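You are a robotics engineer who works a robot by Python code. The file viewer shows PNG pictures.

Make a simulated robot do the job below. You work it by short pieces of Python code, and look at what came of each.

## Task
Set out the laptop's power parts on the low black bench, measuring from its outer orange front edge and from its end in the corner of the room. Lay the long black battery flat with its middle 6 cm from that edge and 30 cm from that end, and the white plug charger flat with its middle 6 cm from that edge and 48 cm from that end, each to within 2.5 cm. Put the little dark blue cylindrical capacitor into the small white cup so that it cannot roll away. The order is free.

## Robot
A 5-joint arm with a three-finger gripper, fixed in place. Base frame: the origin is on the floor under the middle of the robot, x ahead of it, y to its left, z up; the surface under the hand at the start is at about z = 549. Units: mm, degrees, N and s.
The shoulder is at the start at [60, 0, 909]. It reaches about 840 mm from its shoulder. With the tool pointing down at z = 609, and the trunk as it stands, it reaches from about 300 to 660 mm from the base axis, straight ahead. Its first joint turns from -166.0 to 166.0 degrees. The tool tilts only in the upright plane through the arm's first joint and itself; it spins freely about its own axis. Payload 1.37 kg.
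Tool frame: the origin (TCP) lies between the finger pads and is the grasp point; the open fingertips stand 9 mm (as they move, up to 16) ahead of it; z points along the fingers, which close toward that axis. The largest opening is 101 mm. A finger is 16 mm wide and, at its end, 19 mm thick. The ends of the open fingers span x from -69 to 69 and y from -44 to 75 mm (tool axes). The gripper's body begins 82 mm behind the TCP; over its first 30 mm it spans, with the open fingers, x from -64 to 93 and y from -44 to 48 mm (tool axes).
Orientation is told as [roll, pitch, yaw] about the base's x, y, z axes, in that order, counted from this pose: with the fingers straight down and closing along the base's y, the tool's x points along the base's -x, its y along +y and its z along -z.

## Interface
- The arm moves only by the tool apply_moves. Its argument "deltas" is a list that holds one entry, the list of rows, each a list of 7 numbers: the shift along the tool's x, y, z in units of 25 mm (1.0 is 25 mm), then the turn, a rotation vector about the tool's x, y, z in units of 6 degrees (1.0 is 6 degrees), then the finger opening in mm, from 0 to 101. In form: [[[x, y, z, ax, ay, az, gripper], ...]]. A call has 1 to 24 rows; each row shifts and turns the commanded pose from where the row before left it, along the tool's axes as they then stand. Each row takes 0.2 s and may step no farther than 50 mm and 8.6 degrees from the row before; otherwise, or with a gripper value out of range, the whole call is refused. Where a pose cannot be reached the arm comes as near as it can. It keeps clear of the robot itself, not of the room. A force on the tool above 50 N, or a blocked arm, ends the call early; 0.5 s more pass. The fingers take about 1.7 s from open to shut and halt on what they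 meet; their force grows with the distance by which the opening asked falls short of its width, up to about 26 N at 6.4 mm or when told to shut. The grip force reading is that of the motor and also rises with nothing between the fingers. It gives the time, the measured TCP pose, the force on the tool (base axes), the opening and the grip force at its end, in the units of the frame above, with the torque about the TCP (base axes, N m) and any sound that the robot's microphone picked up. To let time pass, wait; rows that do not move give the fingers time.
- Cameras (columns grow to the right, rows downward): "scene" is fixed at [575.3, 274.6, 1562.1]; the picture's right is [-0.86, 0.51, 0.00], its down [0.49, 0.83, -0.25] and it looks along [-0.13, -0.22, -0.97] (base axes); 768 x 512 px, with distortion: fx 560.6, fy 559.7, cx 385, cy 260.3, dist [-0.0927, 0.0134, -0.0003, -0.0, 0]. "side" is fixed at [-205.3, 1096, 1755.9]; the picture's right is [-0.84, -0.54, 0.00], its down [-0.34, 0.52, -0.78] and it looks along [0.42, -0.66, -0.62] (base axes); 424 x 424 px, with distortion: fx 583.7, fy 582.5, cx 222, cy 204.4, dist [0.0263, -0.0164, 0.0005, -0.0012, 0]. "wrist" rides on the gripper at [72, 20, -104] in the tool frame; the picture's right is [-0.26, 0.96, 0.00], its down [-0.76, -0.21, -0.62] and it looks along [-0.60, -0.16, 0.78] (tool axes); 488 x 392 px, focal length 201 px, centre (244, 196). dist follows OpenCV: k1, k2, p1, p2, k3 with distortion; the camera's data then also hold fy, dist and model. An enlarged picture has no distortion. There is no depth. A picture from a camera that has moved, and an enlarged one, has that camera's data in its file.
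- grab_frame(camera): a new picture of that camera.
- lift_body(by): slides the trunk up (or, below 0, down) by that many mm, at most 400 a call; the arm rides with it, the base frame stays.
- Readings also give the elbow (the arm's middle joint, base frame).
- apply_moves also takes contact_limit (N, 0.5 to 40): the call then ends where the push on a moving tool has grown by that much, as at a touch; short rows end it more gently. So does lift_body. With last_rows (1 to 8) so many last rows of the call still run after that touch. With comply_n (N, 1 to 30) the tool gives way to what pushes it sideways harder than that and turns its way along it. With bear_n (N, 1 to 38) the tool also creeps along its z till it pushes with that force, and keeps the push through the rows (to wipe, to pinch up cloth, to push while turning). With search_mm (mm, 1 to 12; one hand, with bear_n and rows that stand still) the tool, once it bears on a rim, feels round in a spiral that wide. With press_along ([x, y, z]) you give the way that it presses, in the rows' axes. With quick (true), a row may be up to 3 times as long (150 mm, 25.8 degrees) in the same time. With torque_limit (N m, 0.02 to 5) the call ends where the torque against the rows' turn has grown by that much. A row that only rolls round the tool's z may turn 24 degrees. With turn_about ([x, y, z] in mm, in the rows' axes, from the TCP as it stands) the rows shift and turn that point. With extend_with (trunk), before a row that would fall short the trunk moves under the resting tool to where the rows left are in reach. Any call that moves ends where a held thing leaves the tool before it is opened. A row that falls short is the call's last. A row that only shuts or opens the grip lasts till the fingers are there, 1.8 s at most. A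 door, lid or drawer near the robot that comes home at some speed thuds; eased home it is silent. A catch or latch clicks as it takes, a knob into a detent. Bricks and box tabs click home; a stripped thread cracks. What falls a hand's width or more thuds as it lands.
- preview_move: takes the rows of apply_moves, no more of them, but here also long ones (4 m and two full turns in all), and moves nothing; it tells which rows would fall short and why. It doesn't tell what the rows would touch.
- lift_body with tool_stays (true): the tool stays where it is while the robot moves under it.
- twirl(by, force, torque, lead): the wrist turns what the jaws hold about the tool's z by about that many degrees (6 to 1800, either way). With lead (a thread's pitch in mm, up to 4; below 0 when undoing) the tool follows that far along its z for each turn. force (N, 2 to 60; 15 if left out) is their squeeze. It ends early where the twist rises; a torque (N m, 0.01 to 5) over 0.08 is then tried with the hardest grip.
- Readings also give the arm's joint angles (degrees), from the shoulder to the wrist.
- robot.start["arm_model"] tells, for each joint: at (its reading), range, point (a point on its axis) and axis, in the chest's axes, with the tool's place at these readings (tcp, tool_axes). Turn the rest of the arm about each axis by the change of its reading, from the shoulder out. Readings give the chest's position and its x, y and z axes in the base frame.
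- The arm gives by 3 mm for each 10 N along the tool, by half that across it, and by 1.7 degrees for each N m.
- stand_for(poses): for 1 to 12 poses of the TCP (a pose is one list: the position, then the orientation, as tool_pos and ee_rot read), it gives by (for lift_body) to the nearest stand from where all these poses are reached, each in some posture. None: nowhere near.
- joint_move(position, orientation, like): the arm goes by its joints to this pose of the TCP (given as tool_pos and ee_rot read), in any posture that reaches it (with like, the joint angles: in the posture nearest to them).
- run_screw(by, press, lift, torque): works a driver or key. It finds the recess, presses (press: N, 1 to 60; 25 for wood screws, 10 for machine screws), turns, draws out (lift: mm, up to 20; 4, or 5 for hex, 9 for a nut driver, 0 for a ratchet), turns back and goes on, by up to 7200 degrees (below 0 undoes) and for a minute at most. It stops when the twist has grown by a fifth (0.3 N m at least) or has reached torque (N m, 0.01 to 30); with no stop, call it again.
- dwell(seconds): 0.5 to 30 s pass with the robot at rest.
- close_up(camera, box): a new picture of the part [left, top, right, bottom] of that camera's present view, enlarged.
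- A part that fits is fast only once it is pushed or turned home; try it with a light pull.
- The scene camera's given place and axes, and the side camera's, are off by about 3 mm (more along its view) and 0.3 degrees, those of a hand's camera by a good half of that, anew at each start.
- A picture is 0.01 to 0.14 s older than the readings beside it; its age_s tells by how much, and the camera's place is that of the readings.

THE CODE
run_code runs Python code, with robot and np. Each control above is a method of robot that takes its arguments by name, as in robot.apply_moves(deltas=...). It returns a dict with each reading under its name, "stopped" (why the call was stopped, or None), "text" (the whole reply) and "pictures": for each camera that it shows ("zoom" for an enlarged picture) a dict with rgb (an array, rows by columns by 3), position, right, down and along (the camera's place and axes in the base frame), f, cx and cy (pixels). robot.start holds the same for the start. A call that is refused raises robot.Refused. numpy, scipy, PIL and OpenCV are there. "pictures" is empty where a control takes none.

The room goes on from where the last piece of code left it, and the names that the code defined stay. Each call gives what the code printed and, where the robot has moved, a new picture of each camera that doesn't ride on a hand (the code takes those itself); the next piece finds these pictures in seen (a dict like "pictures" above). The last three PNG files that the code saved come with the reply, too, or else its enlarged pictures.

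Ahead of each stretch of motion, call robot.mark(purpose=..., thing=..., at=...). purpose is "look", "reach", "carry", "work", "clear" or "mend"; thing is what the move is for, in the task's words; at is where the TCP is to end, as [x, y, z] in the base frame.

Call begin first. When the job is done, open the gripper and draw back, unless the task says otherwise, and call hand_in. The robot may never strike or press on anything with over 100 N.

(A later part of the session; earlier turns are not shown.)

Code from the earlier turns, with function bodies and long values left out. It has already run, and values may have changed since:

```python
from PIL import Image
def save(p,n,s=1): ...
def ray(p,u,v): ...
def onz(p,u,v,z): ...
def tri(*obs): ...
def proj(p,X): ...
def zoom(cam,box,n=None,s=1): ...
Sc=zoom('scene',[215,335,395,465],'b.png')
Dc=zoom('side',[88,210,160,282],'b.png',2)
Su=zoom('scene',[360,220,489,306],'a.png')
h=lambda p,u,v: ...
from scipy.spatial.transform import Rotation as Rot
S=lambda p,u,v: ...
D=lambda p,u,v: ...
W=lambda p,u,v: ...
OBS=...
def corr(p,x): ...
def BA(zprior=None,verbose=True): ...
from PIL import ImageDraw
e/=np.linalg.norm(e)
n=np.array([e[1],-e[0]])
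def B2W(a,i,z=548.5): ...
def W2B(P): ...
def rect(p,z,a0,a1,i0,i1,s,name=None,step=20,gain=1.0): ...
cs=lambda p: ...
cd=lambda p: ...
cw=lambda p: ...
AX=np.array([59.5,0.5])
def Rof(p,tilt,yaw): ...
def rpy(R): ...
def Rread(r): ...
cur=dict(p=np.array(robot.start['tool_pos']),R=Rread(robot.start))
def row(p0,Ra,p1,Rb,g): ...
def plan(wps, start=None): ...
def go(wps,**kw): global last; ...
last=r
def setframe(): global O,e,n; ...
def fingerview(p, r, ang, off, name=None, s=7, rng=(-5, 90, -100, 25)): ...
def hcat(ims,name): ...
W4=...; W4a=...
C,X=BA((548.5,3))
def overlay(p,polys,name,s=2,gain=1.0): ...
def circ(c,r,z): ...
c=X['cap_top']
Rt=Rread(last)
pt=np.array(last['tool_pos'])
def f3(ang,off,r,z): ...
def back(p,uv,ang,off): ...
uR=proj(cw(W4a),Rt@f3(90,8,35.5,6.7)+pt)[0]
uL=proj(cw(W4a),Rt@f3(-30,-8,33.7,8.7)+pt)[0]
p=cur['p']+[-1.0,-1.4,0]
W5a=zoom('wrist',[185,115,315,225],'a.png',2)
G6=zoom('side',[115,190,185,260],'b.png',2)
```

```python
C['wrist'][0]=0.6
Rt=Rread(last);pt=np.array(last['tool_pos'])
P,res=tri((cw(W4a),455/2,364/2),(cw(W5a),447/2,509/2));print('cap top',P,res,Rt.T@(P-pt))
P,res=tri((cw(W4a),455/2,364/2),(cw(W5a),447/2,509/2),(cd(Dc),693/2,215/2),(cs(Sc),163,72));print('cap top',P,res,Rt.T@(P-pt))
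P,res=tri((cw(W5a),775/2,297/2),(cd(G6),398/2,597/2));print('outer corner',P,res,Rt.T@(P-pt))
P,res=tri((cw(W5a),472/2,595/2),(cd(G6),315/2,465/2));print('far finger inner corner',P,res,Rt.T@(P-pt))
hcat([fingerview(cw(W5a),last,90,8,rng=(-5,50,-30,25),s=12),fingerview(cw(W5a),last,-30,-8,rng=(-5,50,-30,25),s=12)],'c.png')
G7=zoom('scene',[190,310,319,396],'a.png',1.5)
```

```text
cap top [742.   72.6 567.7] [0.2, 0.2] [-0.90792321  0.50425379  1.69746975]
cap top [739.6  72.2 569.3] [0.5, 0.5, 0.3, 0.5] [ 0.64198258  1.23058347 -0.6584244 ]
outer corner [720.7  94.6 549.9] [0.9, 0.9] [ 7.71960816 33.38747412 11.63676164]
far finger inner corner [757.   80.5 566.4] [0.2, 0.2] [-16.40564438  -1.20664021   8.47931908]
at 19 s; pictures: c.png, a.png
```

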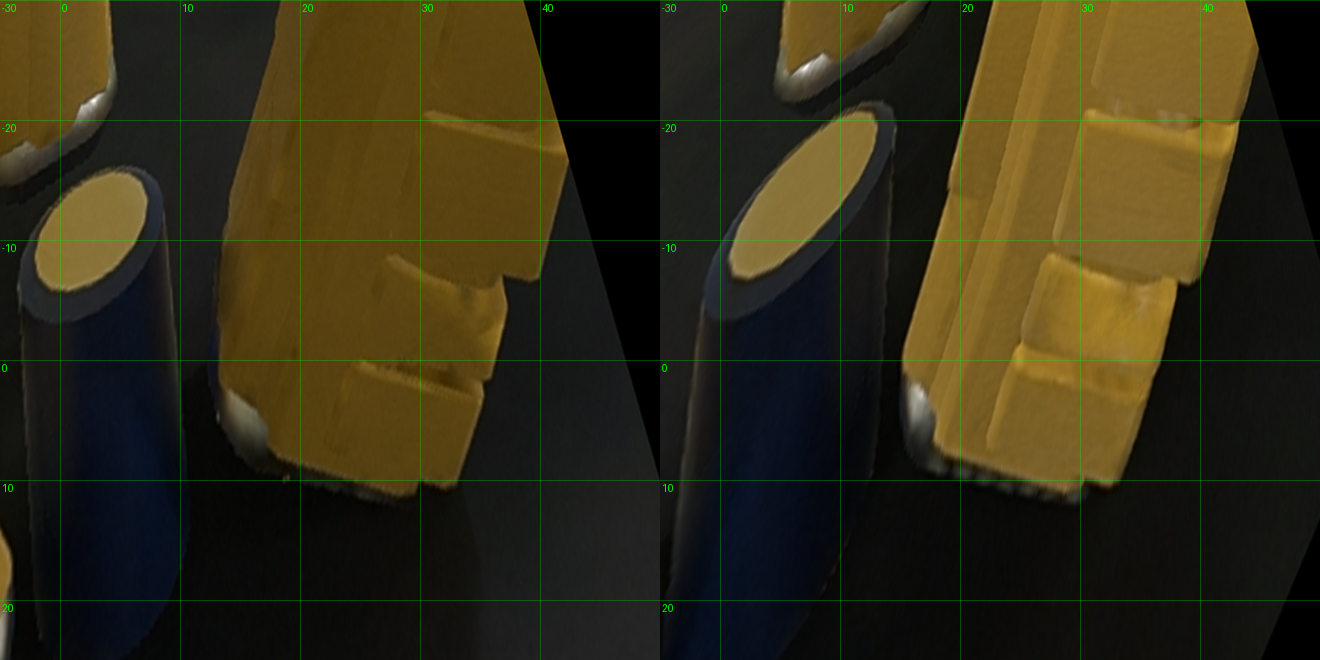

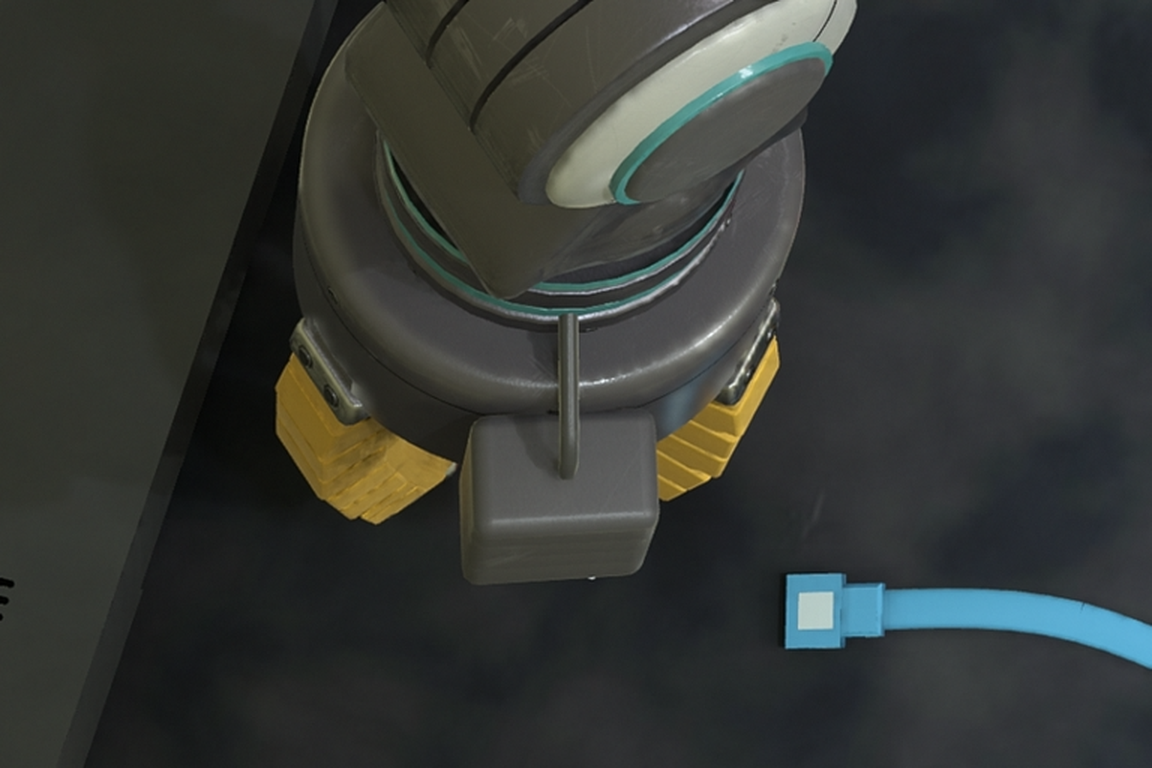

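```python
cur['p']=np.array([739.3,71.2,568.5]);cur['R']=Rof(cur['p'],21,36);cur['g']=8.
p=cur['p'].copy()
r=go([(p+[0,0,-2],21,36,8,2),(p+[0,0,-2],21,36,8,2)])
W6a=zoom('wrist',[185,115,315,225],'a.png',2)
G8=zoom('side',[115,190,185,260],'b.png',2)
```

```text
time: 20.0
tool_pos: [738.9, 71.6, 569.3]
ee_rot: [-10.9, -17.9, 37.8]
contact_force: [-0.9, 0.3, 2.3]
mean force: [-0.82, 0.64, 2.15]
torque: [0.03, 0.01, 0.02]
finger_gap: 10.3
gripper_force: 14.2
joint angles: [-5.9, 77.9, 0.0, 29.9, 0.0, 51.4, -30.1]
elbow: [397.7, 39.0, 834.4]
joints allow a turn about the tool's z of: [200.0, -140.0]
trunk travel left (down, up): [-198.0, 392.0]
chest position: [-0.2, 1.4, 798.3]
chest axes: [[1.0, 0.0001, -0.0003], [-0.0001, 1.0, -0.0009], [0.0003, 0.0009, 1.0]]
aim [739.3  71.2 566.5] [-10.9 -18.1  37.7]
at 20 s; pictures: scene, side, a.png, b.png
```

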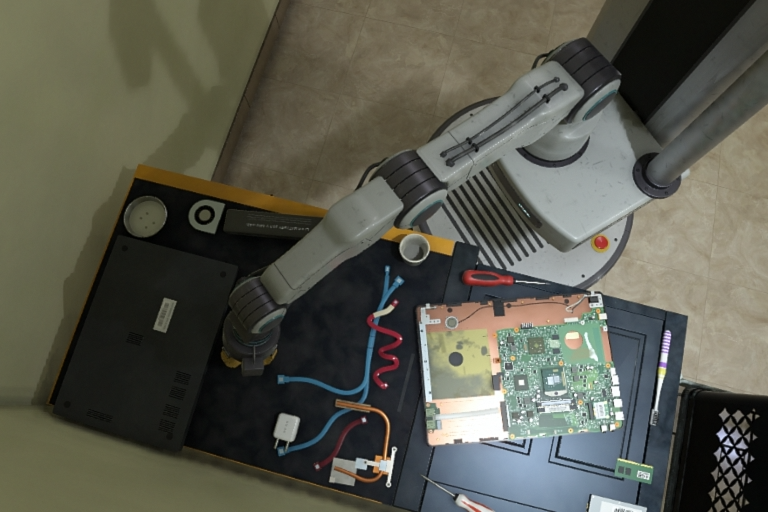

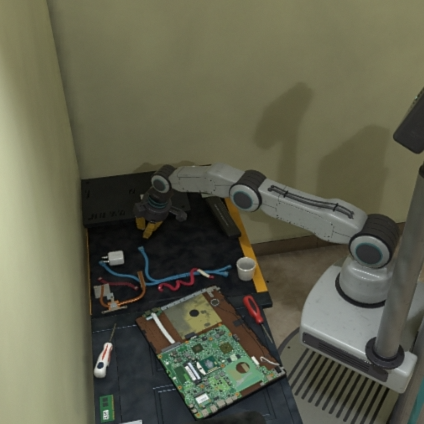

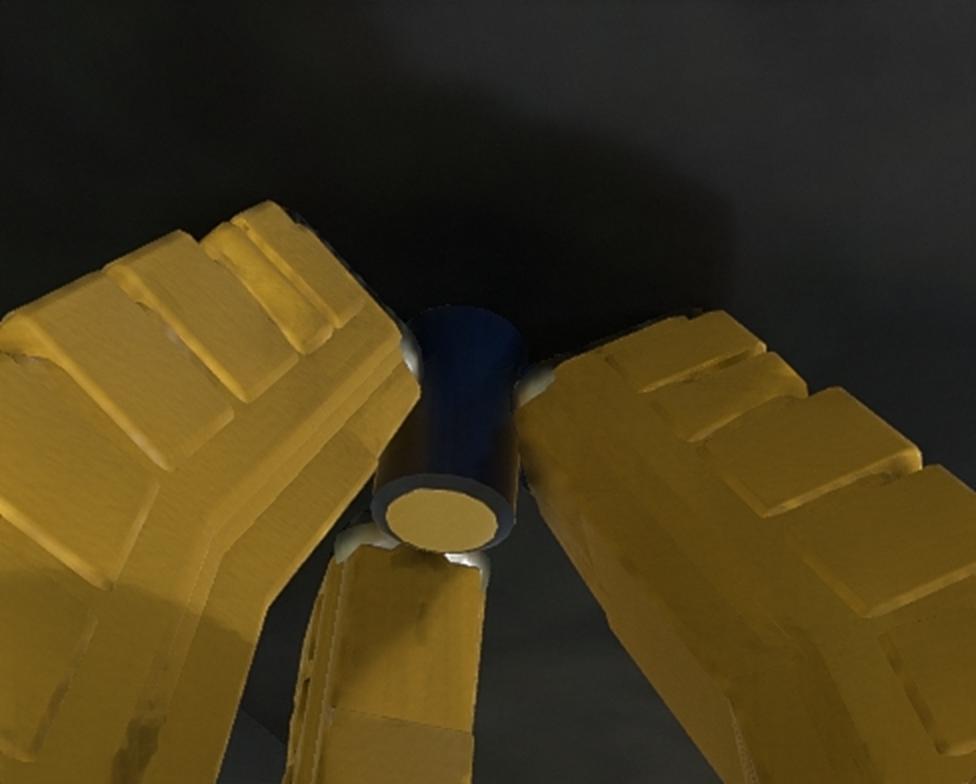

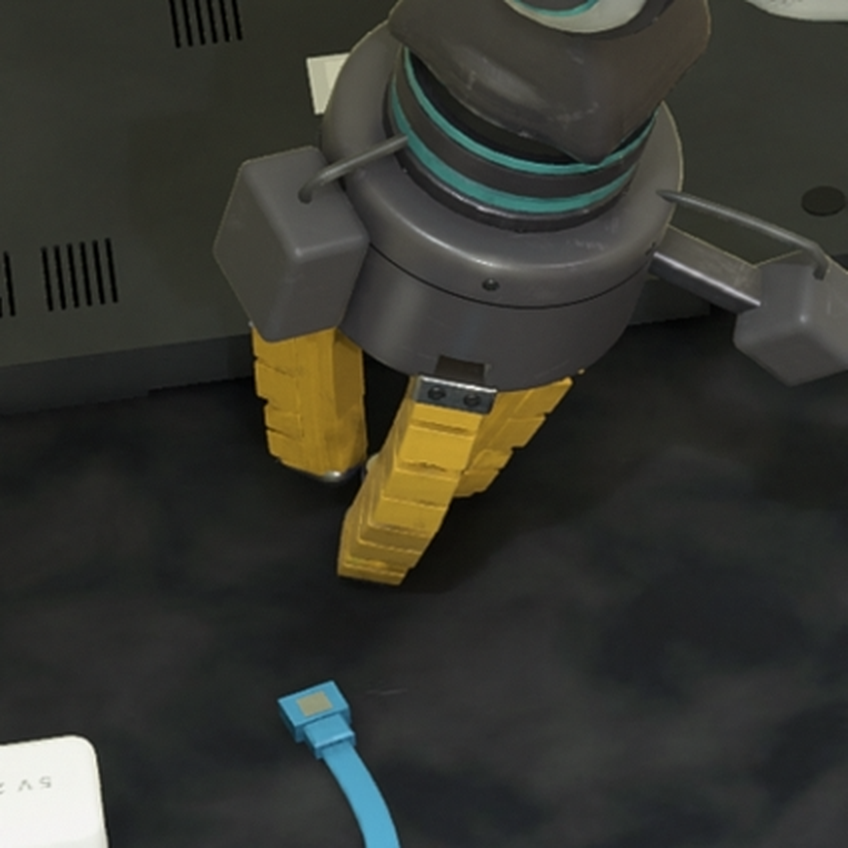

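```python
cup=X['cuprim'].copy()
robot.mark(purpose='carry',thing='dark blue cylindrical capacitor',at=[float(cup[0]),float(cup[1]),609.])
p=cur['p'].copy()
r=go([(p+[0,0,8],21,36,8,2),(p+[-14,0,26],20,36,8,3)])
W7a=zoom('wrist',[185,115,315,225],'a.png',2)
G9=zoom('side',[115,190,185,260],'b.png',2)
overlay(cs(Su),[circ(cup,27,cup[2]),circ(cup,24.5,cup[2]),circ(cup,23,549)],'c.png',1.4)
```

```text
time: 21.4
tool_pos: [725.2, 72.9, 592.8]
ee_rot: [-10.5, -17.6, 37.7]
contact_force: [0.1, 0.5, 0.1]
torque: [-0.02, -0.02, -0.01]
finger_gap: 8.8
gripper_force: 14.4
joint angles: [-6.1, 70.2, 0.0, 41.7, 0.0, 47.8, -30.0]
elbow: [389.1, 33.7, 879.4]
joints allow a turn about the tool's z of: [200.0, -140.0]
trunk travel left (down, up): [-198.0, 392.0]
chest position: [0.0, 1.4, 798.2]
chest axes: [[1.0, 0.0, -0.0006], [0.0, 1.0, -0.0009], [0.0006, 0.0009, 1.0]]
aim [725.3  71.2 592.5] [-10.3 -17.2  37.6]
at 21 s; pictures: scene, side, a.png, b.png, c.png
```

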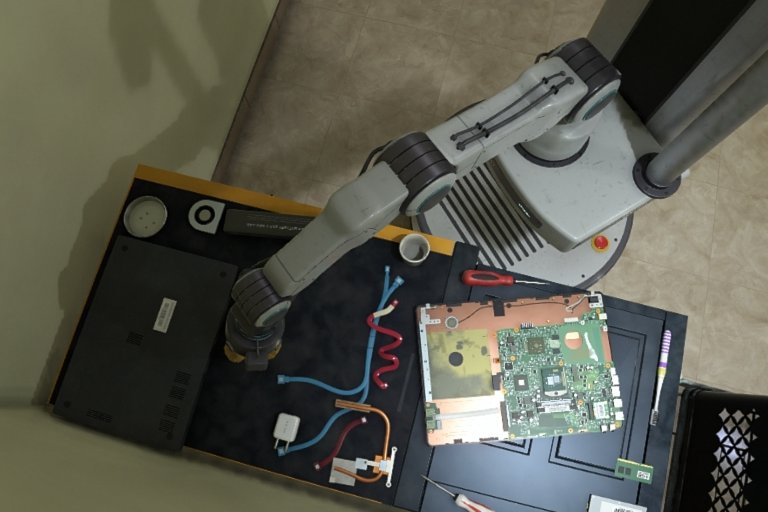

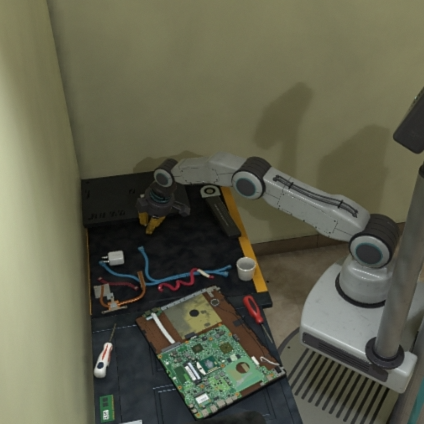

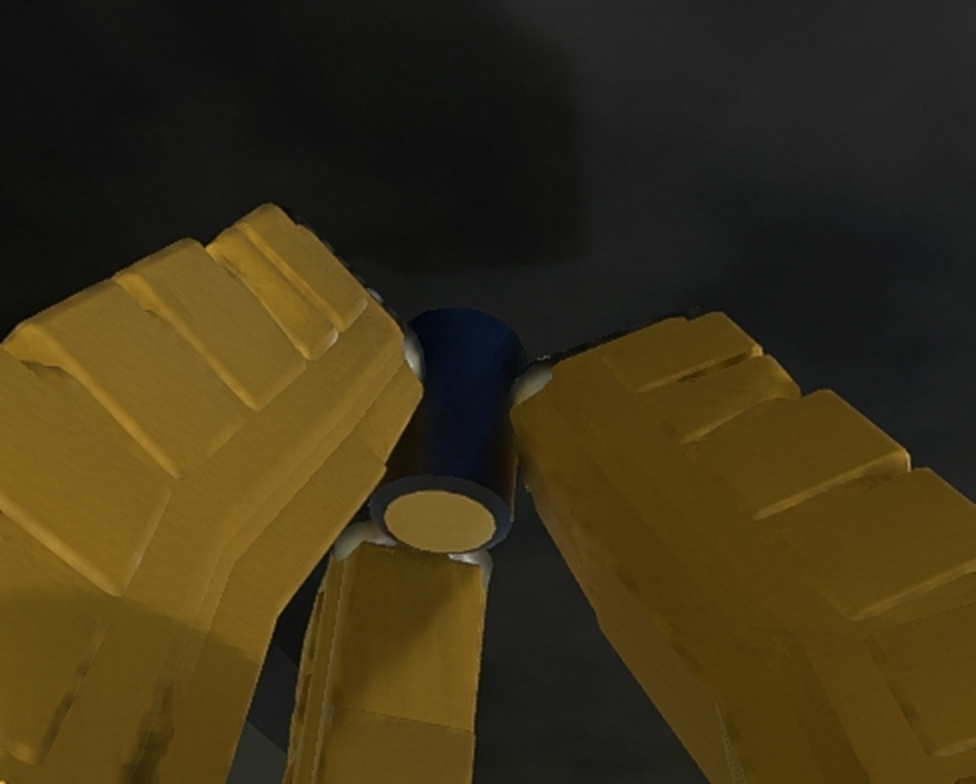

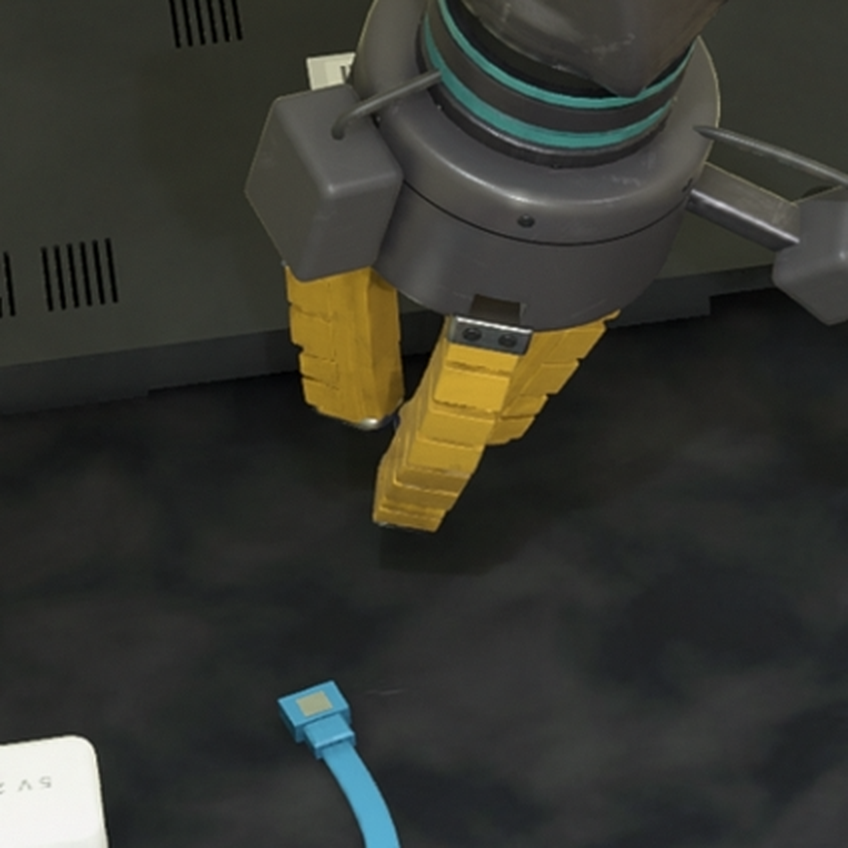

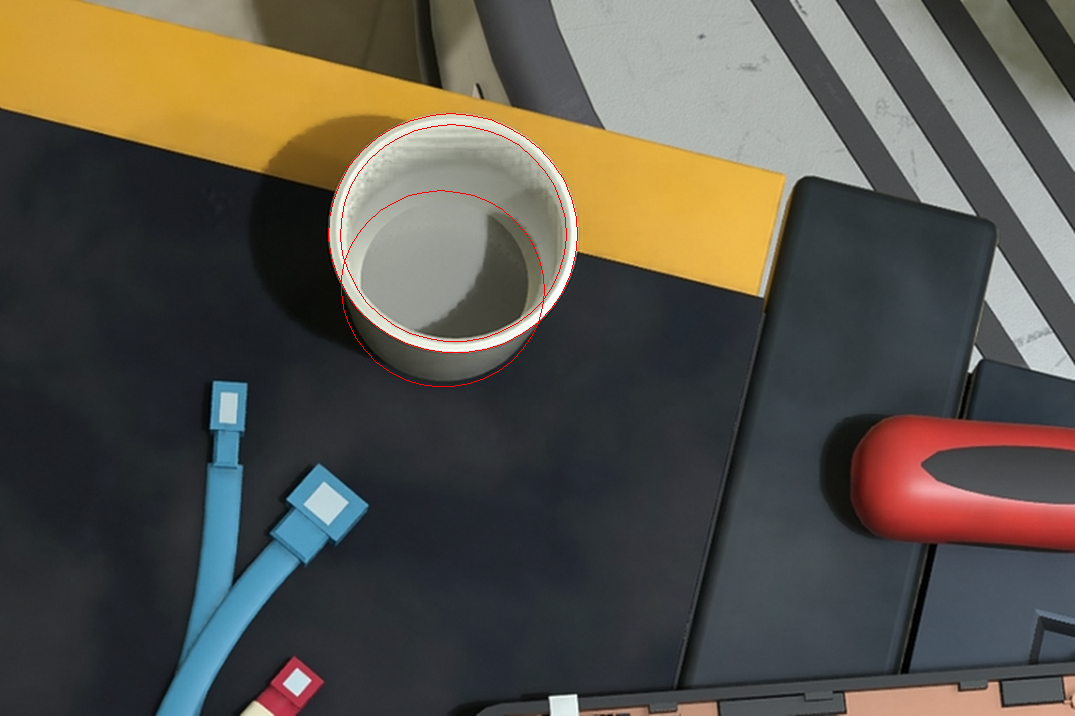

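```python
pc=np.r_[cup[:2]+[2,0.4],610.]
wps=[(np.array([560,67,614.]),10,40,8,7),(pc+[14,0,20],0,44,8,7),(pc+[0,0,11],0,44,8,2),(pc,0,44,8,3)]
rows,_=plan(wps)
t=robot.preview_move(deltas=[rows])['text'];print(t)
if t.startswith('every'):
    r=go(wps)
    W8=robot.grab_frame(camera='wrist')['pictures']['wrist'];save(W8,'a.png',2)
    G10=zoom('side',[210,225,282,297],'b.png',2)
```

```text
every row is in reach
time: 25.8
tool_pos: [387.4, 62.2, 610.0]
ee_rot: [-0.2, -0.2, 43.7]
contact_force: [-0.1, 0.0, 0.4]
torque: [0.0, 0.03, -0.01]
finger_gap: 8.8
gripper_force: 14.2
joint angles: [-10.8, 29.8, 0.0, 127.4, 0.0, 22.6, -32.9]
elbow: [257.0, 38.5, 1074.0]
joints allow a turn about the tool's z of: [200.0, -130.0]
trunk travel left (down, up): [-198.0, 392.0]
chest position: [-0.6, 1.4, 798.3]
chest axes: [[1.0, 0.0, 0.0001], [0.0, 1.0, -0.0009], [-0.0001, 0.0009, 1.0]]
aim [388.7  62.2 610. ] [ 0.  0. 44.]
at 26 s; pictures: scene, side, a.png, b.png
```

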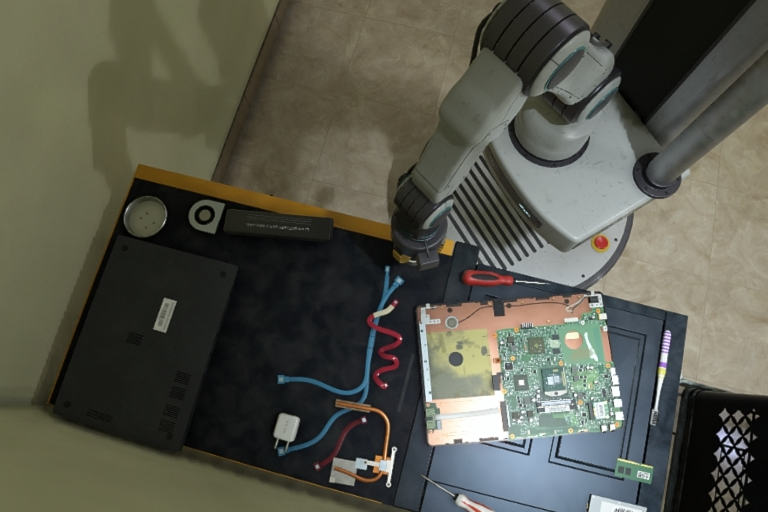

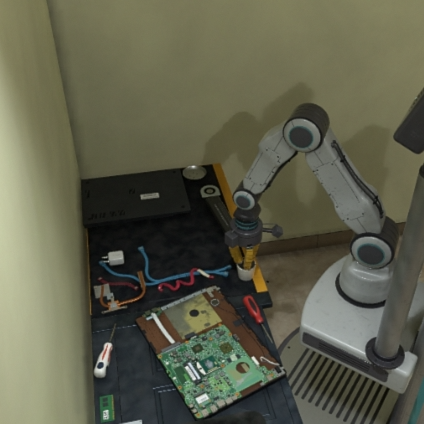

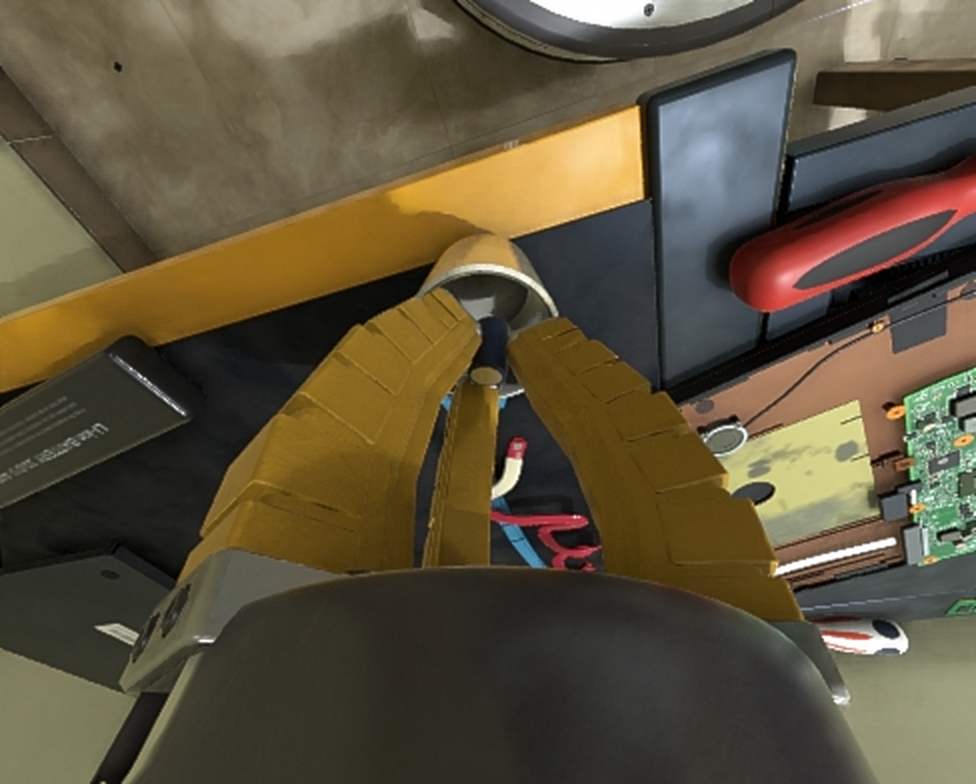

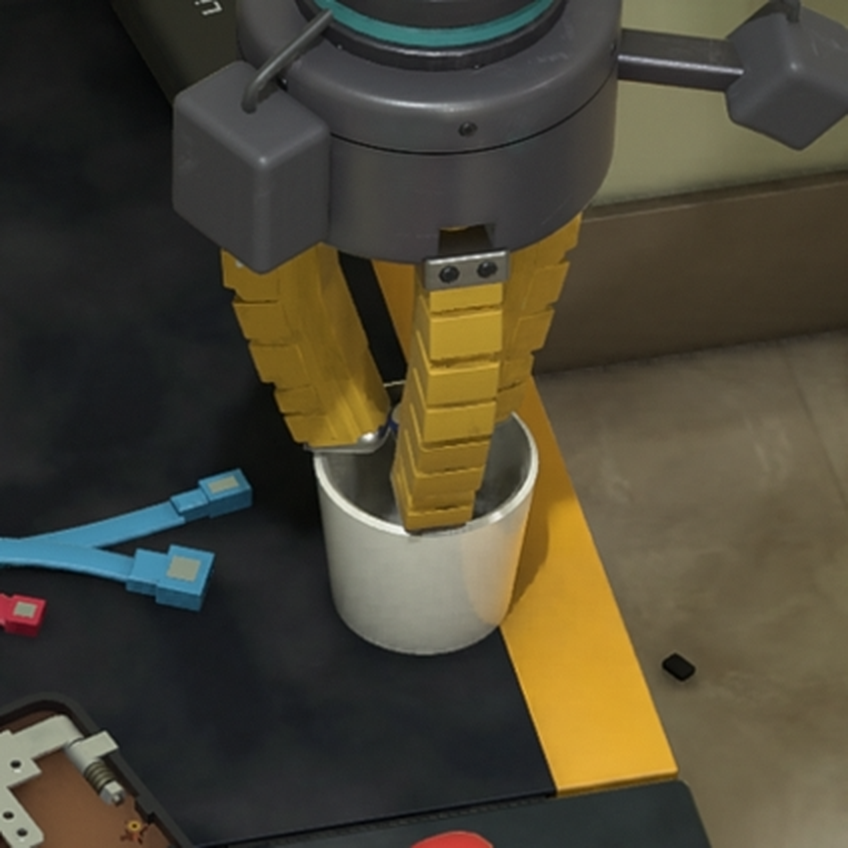

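```python
def fingerpts(g):
    G=[9,22.5,62,98]
    ri=np.interp(g,G,[5,12,33,58]);zi=np.interp(g,G,[5,7,10,7]);an=np.radians(np.interp(g,G,[-20,-13,0,22]))
    u=np.array([np.cos(an),-np.sin(an)]);w=np.array([np.sin(an),np.cos(an)])
    P=[]
    for a in np.linspace(3,18,6):
        for b in np.r_[-3,-5,-8,-12,-18,-26]:
            for c in np.linspace(-5,5,5):
                q=np.array([ri,zi])+a*u+b*w;P.append([q[0],c,q[1]])
    P=np.array(P)
    return [P@Rot.from_euler('z',A,degrees=True).as_matrix().T for A in (90,-30,210)]
ch=np.r_[X['chtext'][:2]+0.7*n,561.5];Rb=np.array([np.r_[e,0],np.r_[n,0],[0,0,1]])
def sdf(P):
    q=(P-ch)@Rb.T;c=np.clip(q,-np.array([12.5,16,6]),np.array([12.5,16,6]));d=q-c;L=np.linalg.norm(d,axis=1)
    return L-6,c,d/np.maximum(L,1e-6)[:,None]
def mint(p):
    r=np.linalg.norm(p[:2]-AX)
    for t in np.arange(15,50,0.25):
        if np.hypot(r-235*np.sin(np.radians(t)),p[2]+235*np.cos(np.radians(t))-798)<601:return t
FP={g:fingerpts(g) for g in np.arange(20,90,1.)}
def ev(yaw,di,verbose=True):
    da=0;z=573
    for it in range(8):
        p=np.r_[ch[:2]+da*e+di*n,z];t=mint(p);R=Rof(p,t,yaw);gs=[];info=[]
        for k in range(3):
            for g in np.arange(89,19,-1.):
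                d,c,nn=sdf(FP[g][k]@R.T+p);j=d.argmin()
                if d[j]<3:break
            gs.append(g);info.append((c[j]+6*nn[j],nn[j]))
        g=float(round((gs[0]+gs[1])/2));da+=(gs[0]-gs[1])*0.2
        z=549.3+3+0.5-min((F@R.T)[:,2].min() for F in FP[g])
    L=info[0][0]-info[1][0];L/=np.linalg.norm(L)
    if verbose:print(yaw,di,'da',round(da,1),'t',t,'z',round(z,1),gs,[i[0].round(0) for i in info],'cone',np.degrees(np.arccos([L@info[0][1],-L@info[1][1]])).round(0),'nz',[round(i[1][2],2) for i in info])
    return p,t,g
for yaw in (48,56,64,72):
    for di in (4,8,12,16): ev(yaw,di)
print(W2B(ch))
```

```text
48 4 da -6.0 t 30.5 z 572.9 [np.float64(51.0), np.float64(51.0), np.float64(20.0)] [array([18.,  3., -4.]), array([-18., -18.,  -4.]), array([-13.,  17.,  12.])] cone [29. 10.] nz [np.float64(0.0), np.float64(0.0), np.float64(0.99)]
48 8 da -6.6 t 31.5 z 573.3 [np.float64(53.0), np.float64(52.0), np.float64(20.0)] [array([18.,  7., -4.]), array([-18., -19.,   4.]), array([-14.,  18.,  11.])] cone [36. 14.] nz [np.float64(0.0), np.float64(0.0), np.float64(0.89)]
48 12 da -7.4 t 32.75 z 573.9 [np.float64(54.0), np.float64(54.0), np.float64(20.0)] [array([18., 11., -4.]), array([-18., -18.,   8.]), array([-14.,  19.,  11.])] cone [41. 16.] nz [np.float64(0.0), np.float64(0.28), np.float64(0.77)]
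48 16 da -7.8 t 33.75 z 574.4 [np.float64(55.0), np.float64(55.0), np.float64(20.0)] [array([18., 16., -4.]), array([-18., -15.,   8.]), array([-15.,  20.,  10.])] cone [42. 39.] nz [np.float64(0.0), np.float64(0.26), np.float64(0.67)]
56 4 da -3.6 t 30.0 z 574.8 [np.float64(49.0), np.float64(49.0), np.float64(20.0)] [array([18., -1., -3.]), array([-18., -18.,   4.]), array([-8., 17., 12.])] cone [27. 11.] nz [np.float64(0.0), np.float64(0.0), np.float64(0.98)]
56 8 da -4.4 t 31.25 z 575.4 [np.float64(50.0), np.float64(51.0), np.float64(20.0)] [array([18.,  3., -3.]), array([-18., -17.,   7.]), array([-13.,  18.,  12.])] cone [32. 17.] nz [np.float64(0.0), np.float64(0.2), np.float64(0.94)]
56 12 da -4.4 t 32.25 z 575.8 [np.float64(50.0), np.float64(51.0), np.float64(20.0)] [array([18.,  8., -3.]), array([-18., -14.,   7.]), array([-13.,  19.,  11.])] cone [32. 29.] nz [np.float64(0.0), np.float64(0.21), np.float64(0.84)]
56 16 da -4.2 t 33.25 z 576.3 [np.float64(51.0), np.float64(51.0), np.float64(20.0)] [array([18., 12., -3.]), array([-18., -10.,   7.]), array([-13.,  20.,  10.])] cone [33. 29.] nz [np.float64(0.0), np.float64(0.23), np.float64(0.74)]
64 4 da -1.4 t 29.75 z 576.6 [np.float64(48.0), np.float64(48.0), np.float64(20.0)] [array([18., -4., -2.]), array([-18., -17.,   7.]), array([ 0., 18., 12.])] cone [23. 11.] nz [np.float64(0.0), np.float64(0.24), np.float64(0.95)]
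64 8 da -1.2 t 30.75 z 577.0 [np.float64(48.0), np.float64(48.0), np.float64(20.0)] [array([18., -0., -2.]), array([-18., -13.,   8.]), array([ 1., 19., 11.])] cone [24. 18.] nz [np.float64(0.0), np.float64(0.26), np.float64(0.85)]
64 12 da -1.2 t 31.75 z 577.4 [np.float64(48.0), np.float64(48.0), np.float64(20.0)] [array([18.,  4., -2.]), array([-18.,  -9.,   8.]), array([-9., 19., 11.])] cone [24. 19.] nz [np.float64(0.0), np.float64(0.28), np.float64(0.84)]
64 16 da -1.0 t 32.75 z 577.8 [np.float64(48.0), np.float64(48.0), np.float64(20.0)] [array([18.,  8., -2.]), array([-18.,  -5.,   8.]), array([-9., 20., 10.])] cone [24. 19.] nz [np.float64(0.0), np.float64(0.31), np.float64(0.75)]
72 4 da 1.4 t 29.5 z 577.9 [np.float64(47.0), np.float64(47.0), np.float64(20.0)] [array([18., -8., -2.]), array([-18., -12.,   7.]), array([ 5., 18., 12.])] cone [14.  9.] nz [np.float64(0.0), np.float64(0.12), np.float64(0.96)]
72 8 da 1.6 t 30.5 z 578.2 [np.float64(47.0), np.float64(46.0), np.float64(20.0)] [array([18., -3., -2.]), array([-18.,  -8.,   7.]), array([ 5., 19., 11.])] cone [15.  8.] nz [np.float64(0.0), np.float64(0.16), np.float64(0.86)]
72 12 da 1.6 t 31.5 z 578.6 [np.float64(46.0), np.float64(47.0), np.float64(20.0)] [array([18.,  1., -1.]), array([-18.,  -4.,   7.]), array([ 6., 20., 11.])] cone [15.  8.] nz [np.float64(0.0), np.float64(0.19), np.float64(0.76)]
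72 16 da 1.8 t 32.5 z 579.3 [np.float64(47.0), np.float64(47.0), np.float64(20.0)] [array([18.,  5., -1.]), array([-18.,   0.,   7.]), array([ 6., 20., 10.])] cone [15.  7.] nz [np.float64(0.0), np.float64(0.24), np.float64(0.68)]
[441.97248886 406.17921548]
at 26 s; pictures: none, as the robot has not moved
```

```python
gch,tch,gg=ev(68,9)
print(gch,tch,gg)
p=cur['p'].copy()
robot.mark(purpose='clear',thing='dark blue cylindrical capacitor',at=[float(x) for x in p])
r=robot.apply_moves(deltas=[[[0,0,0,0,0,0,24]]]);cur['g']=24.;print(r['text'])
wps=[(p+[8,4,28],1,45,30,3),(gch+[-35,-12,56],tch-2,66,62,12),(gch+[0,0,34],tch,68,62,4)]
rows,_=plan(wps)
t=robot.preview_move(deltas=[rows])['text'];print(t)
if t.startswith('every'):
    robot.mark(purpose='reach',thing='white plug charger',at=[float(x) for x in gch])
    r=go(wps)
    W9=robot.grab_frame(camera='wrist')['pictures']['wrist']
    W9a=zoom('wrist',[160,80,340,230],'a.png',2)
    G11=zoom('scene',[360,215,489,301],'b.png',1)
    R=Rof(gch,tch,68)
    polys=[]
    for F in FP[57.]:
        Q=F.reshape(6,6,5,3)[:,0]; Q=np.array([Q[0,0],Q[-1,0],Q[-1,-1],Q[0,-1],Q[0,0]]);polys.append(Q@R.T+gch)
    overlay(cs(Sc),polys,'c.png',1.4)
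```

```text
68 9 da 0.0 t 30.75 z 577.7 [np.float64(47.0), np.float64(47.0), np.float64(20.0)] [array([18., -1., -2.]), array([-18.,  -9.,   7.]), array([ 3., 19., 11.])] cone [18. 13.] nz [np.float64(0.0), np.float64(0.17), np.float64(0.83)]
[743.91985045 226.53861537 577.68834227] 30.75 47.0
time: 26.8
tool_pos: [387.6, 62.0, 609.9]
ee_rot: [-0.1, -0.1, 44.0]
contact_force: [0.6, -0.2, 0.3]
mean force: [0.08, 0.02, 0.4]
torque: [0.0, -0.01, -0.02]
finger_gap: 23.6
gripper_force: 3.3
joint angles: [-10.7, 29.9, 0.0, 127.3, 0.0, 22.6, -33.2]
elbow: [257.0, 38.5, 1074.0]
joints allow a turn about the tool's z of: [200.0, -130.0]
trunk travel left (down, up): [-198.0, 392.0]
chest position: [-0.6, 1.4, 798.3]
chest axes: [[1.0, 0.0, 0.0001], [0.0, 1.0, -0.0009], [-0.0001, 0.0009, 1.0]]
every row is in reach
time: 31.1
tool_pos: [743.5, 225.9, 613.6]
ee_rot: [-24.2, -19.3, 71.8]
contact_force: [-0.4, -0.6, -0.3]
torque: [0.0, 0.0, -0.01]
finger_gap: 58.9
gripper_force: 2.9
joint angles: [-18.3, 75.8, 0.0, 28.8, 0.0, 44.8, -49.5]
elbow: [377.1, 103.9, 846.9]
joints allow a turn about the tool's z of: [220.0, -120.0]
trunk travel left (down, up): [-198.0, 392.0]
chest position: [0.3, 0.8, 799.1]
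chest axes: [[1.0, 0.0, -0.0006], [0.0, 1.0, -0.0012], [0.0006, 0.0012, 1.0]]
aim [743.9 226.5 611.7] [-24.4 -19.3  72.2]
at 31 s; pictures: scene, side, a.png, b.png, c.png
```

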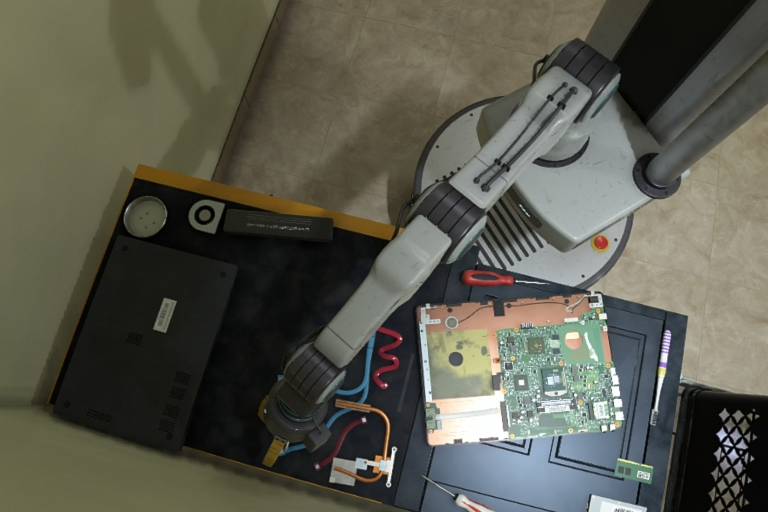

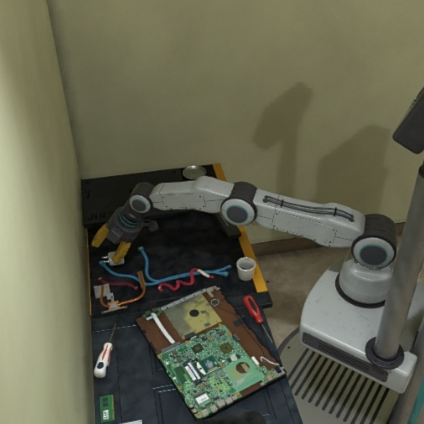

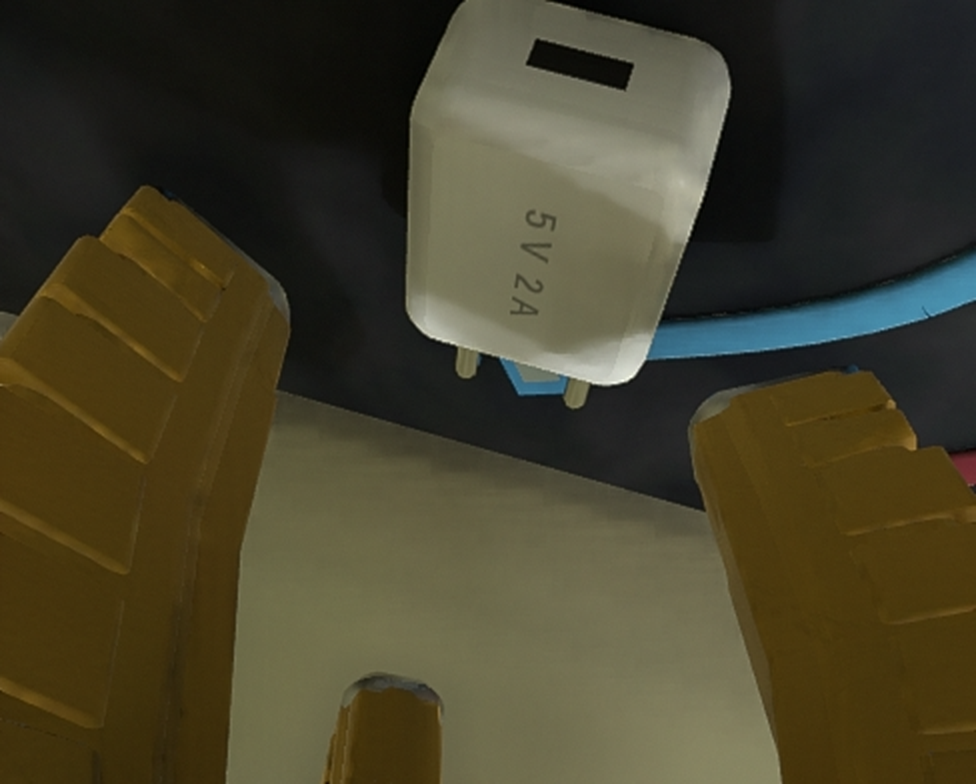

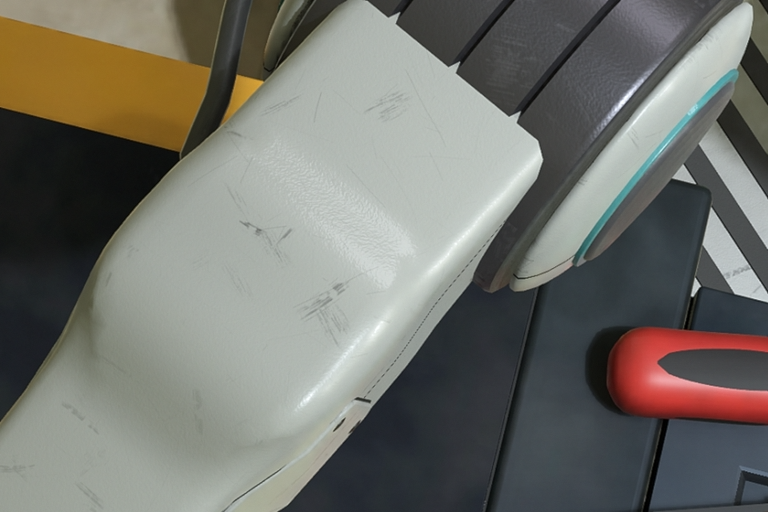

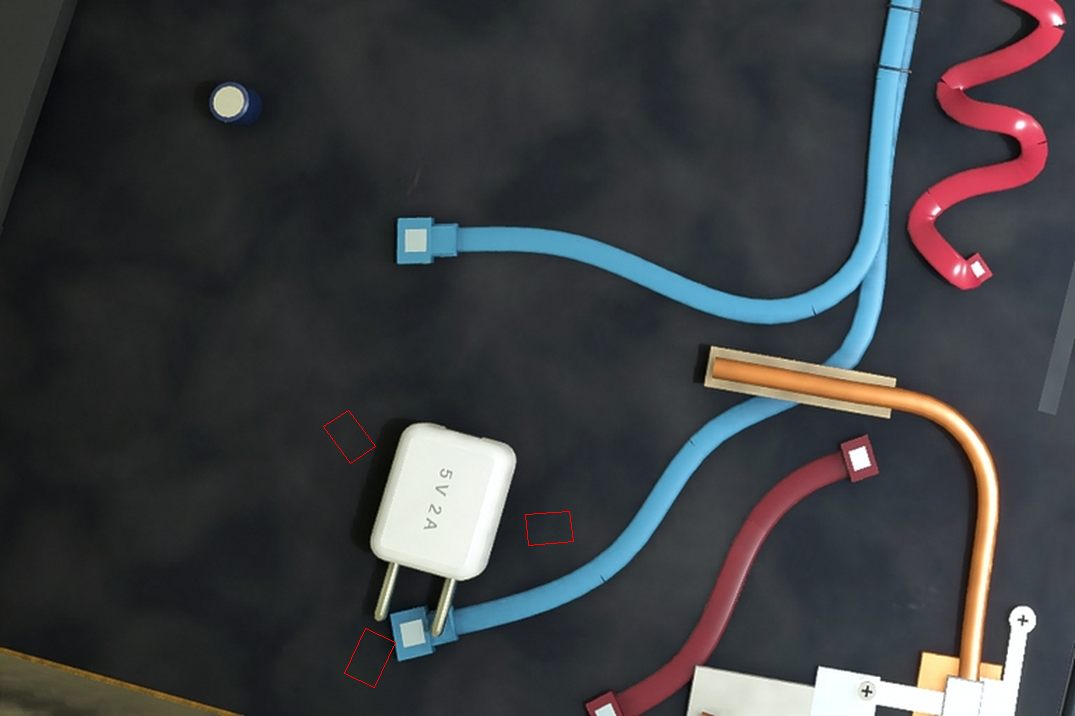

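```python
def toolpose_from_cam(p):
    Rc=np.stack([p['right'],p['down'],p['along']],1);Rt=Rread(last)
    return np.array(p['position'])-Rt@np.array([72,20,-104.5]),Rt
pt,Rt=toolpose_from_cam(W9a);print(pt,last['tool_pos'])
polys=[]
for F in FP[59.]:
    Q=F.reshape(6,6,5,3)[:,0]; Q=np.array([Q[0,0],Q[-1,0],Q[-1,-1],Q[0,-1],Q[0,0]]);polys.append(Q@Rt.T+pt)
    for k in (0,-1): polys.append(F.reshape(6,6,5,3)[0,:,k]@Rt.T+pt)
sq=np.array([[1,1],[1,-1],[-1,-1],[-1,1],[1,1.]])
for hx,hy,z in ((12.5,16,12),(18.5,22,6),(18.5,22,-6)):
    polys.append(np.c_[sq*[hx,hy],np.full(5,z)]@Rb+ch)
overlay(cw(W9a),polys,'a.png',2,1.3)
print(W2B(onz(cw(W9a),532/2,264/2,574)),W2B(X['chtext']))
zoom('side',[215,240,285,310],'b.png',2)
```

```text
[743.44129173 225.93015836 612.97489865] [743.5, 225.9, 613.6]
[441.44388843 404.31213046] [441.97248886 405.47921548]
at 31 s; pictures: a.png, b.png
```

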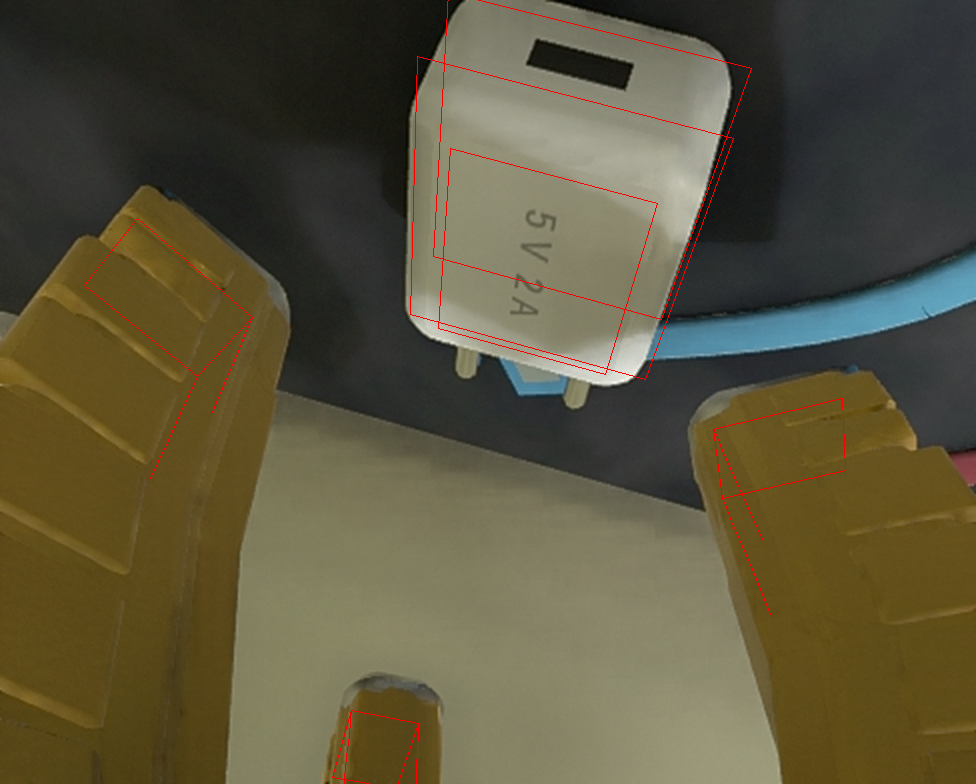

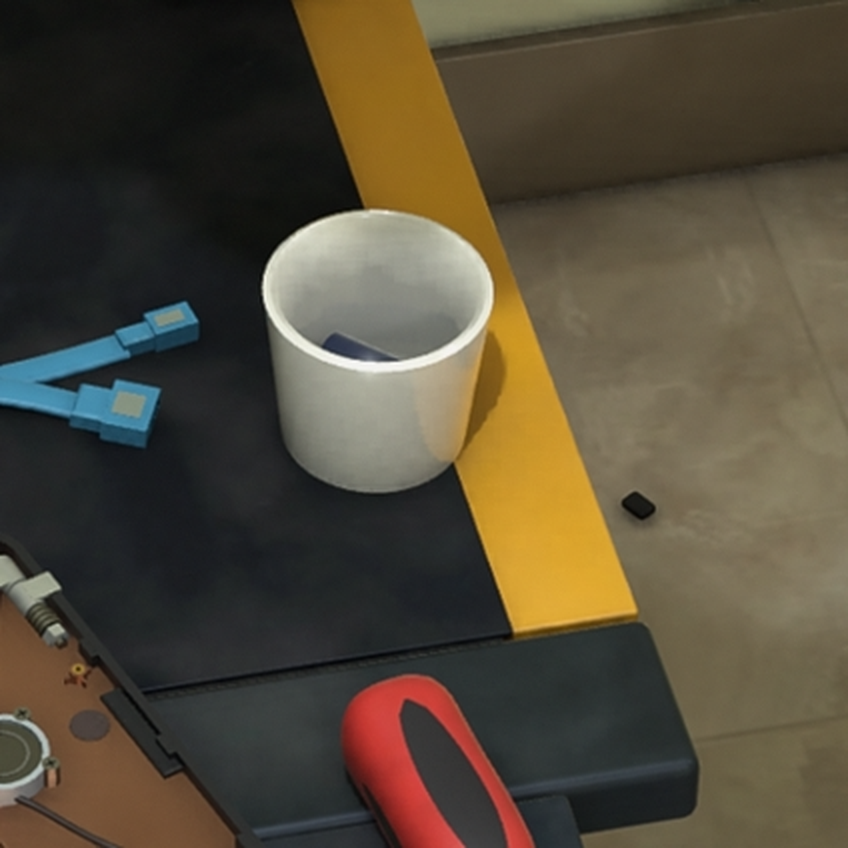

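```python
p=cur['p']-np.r_[0.5*e,0]
r=go([(np.r_[p[:2],584],tch,68,57,5),(np.r_[p[:2],573],tch,68,57,8)],contact_limit=2.5)
zc=r['tool_pos'][2]
cur['p']=np.r_[p[:2],zc];cur['R']=Rof(cur['p'],tch,68)
zoom('wrist',[160,90,340,240],'c.png',2)
if zc<583:
    p=cur['p'].copy();cur['g']=40.
    r=go([(p+[0,0,-3],tch,68,40,3),(p+[0,0,-3],tch,68,40,2)])
W10a=zoom('wrist',[160,90,340,240],'a.png',2)
G12=zoom('side',[80,215,150,285],'b.png',2)
```

```text
time: 33.8
tool_pos: [743.6, 227.6, 580.3]
ee_rot: [-24.2, -19.2, 72.0]
contact_force: [0.2, 0.0, 1.1]
torque: [0.04, 0.03, 0.02]
finger_gap: 56.1
gripper_force: 2.6
joint angles: [-18.3, 78.9, 0.0, 28.6, 0.0, 41.9, -49.6]
elbow: [382.0, 106.3, 834.1]
joints allow a turn about the tool's z of: [220.0, -120.0]
trunk travel left (down, up): [-198.0, 392.0]
chest position: [0.3, 0.8, 799.0]
chest axes: [[1.0, 0.0, -0.0005], [0.0, 1.0, -0.0012], [0.0005, 0.0012, 1.0]]
stopped in row 10: the force on the tool changed by as much as was asked; the commanded pose now lies on the row's line, as far along as the tool got
aim [744.3 226.2 573. ] [-24.4 -19.3  72.2]
time: 35.1
tool_pos: [743.7, 227.3, 578.3]
ee_rot: [-24.6, -19.4, 72.1]
contact_force: [-0.1, 0.5, 2.9]
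mean force: [-0.63, 0.64, 3.05]
torque: [0.05, 0.04, -0.03]
finger_gap: 40.7
gripper_force: 12.7
joint angles: [-18.3, 78.6, 0.0, 29.9, 0.0, 40.6, -49.6]
elbow: [380.5, 103.6, 829.6]
joints allow a turn about the tool's z of: [220.0, -120.0]
trunk travel left (down, up): [-198.0, 392.0]
chest position: [0.1, 0.8, 799.1]
chest axes: [[1.0, 0.0, -0.0003], [0.0, 1.0, -0.0012], [0.0003, 0.0012, 1.0]]
aim [744.3 226.2 577.3] [-24.4 -19.3  72.2]
at 35 s; pictures: scene, side, c.png, a.png, b.png
```

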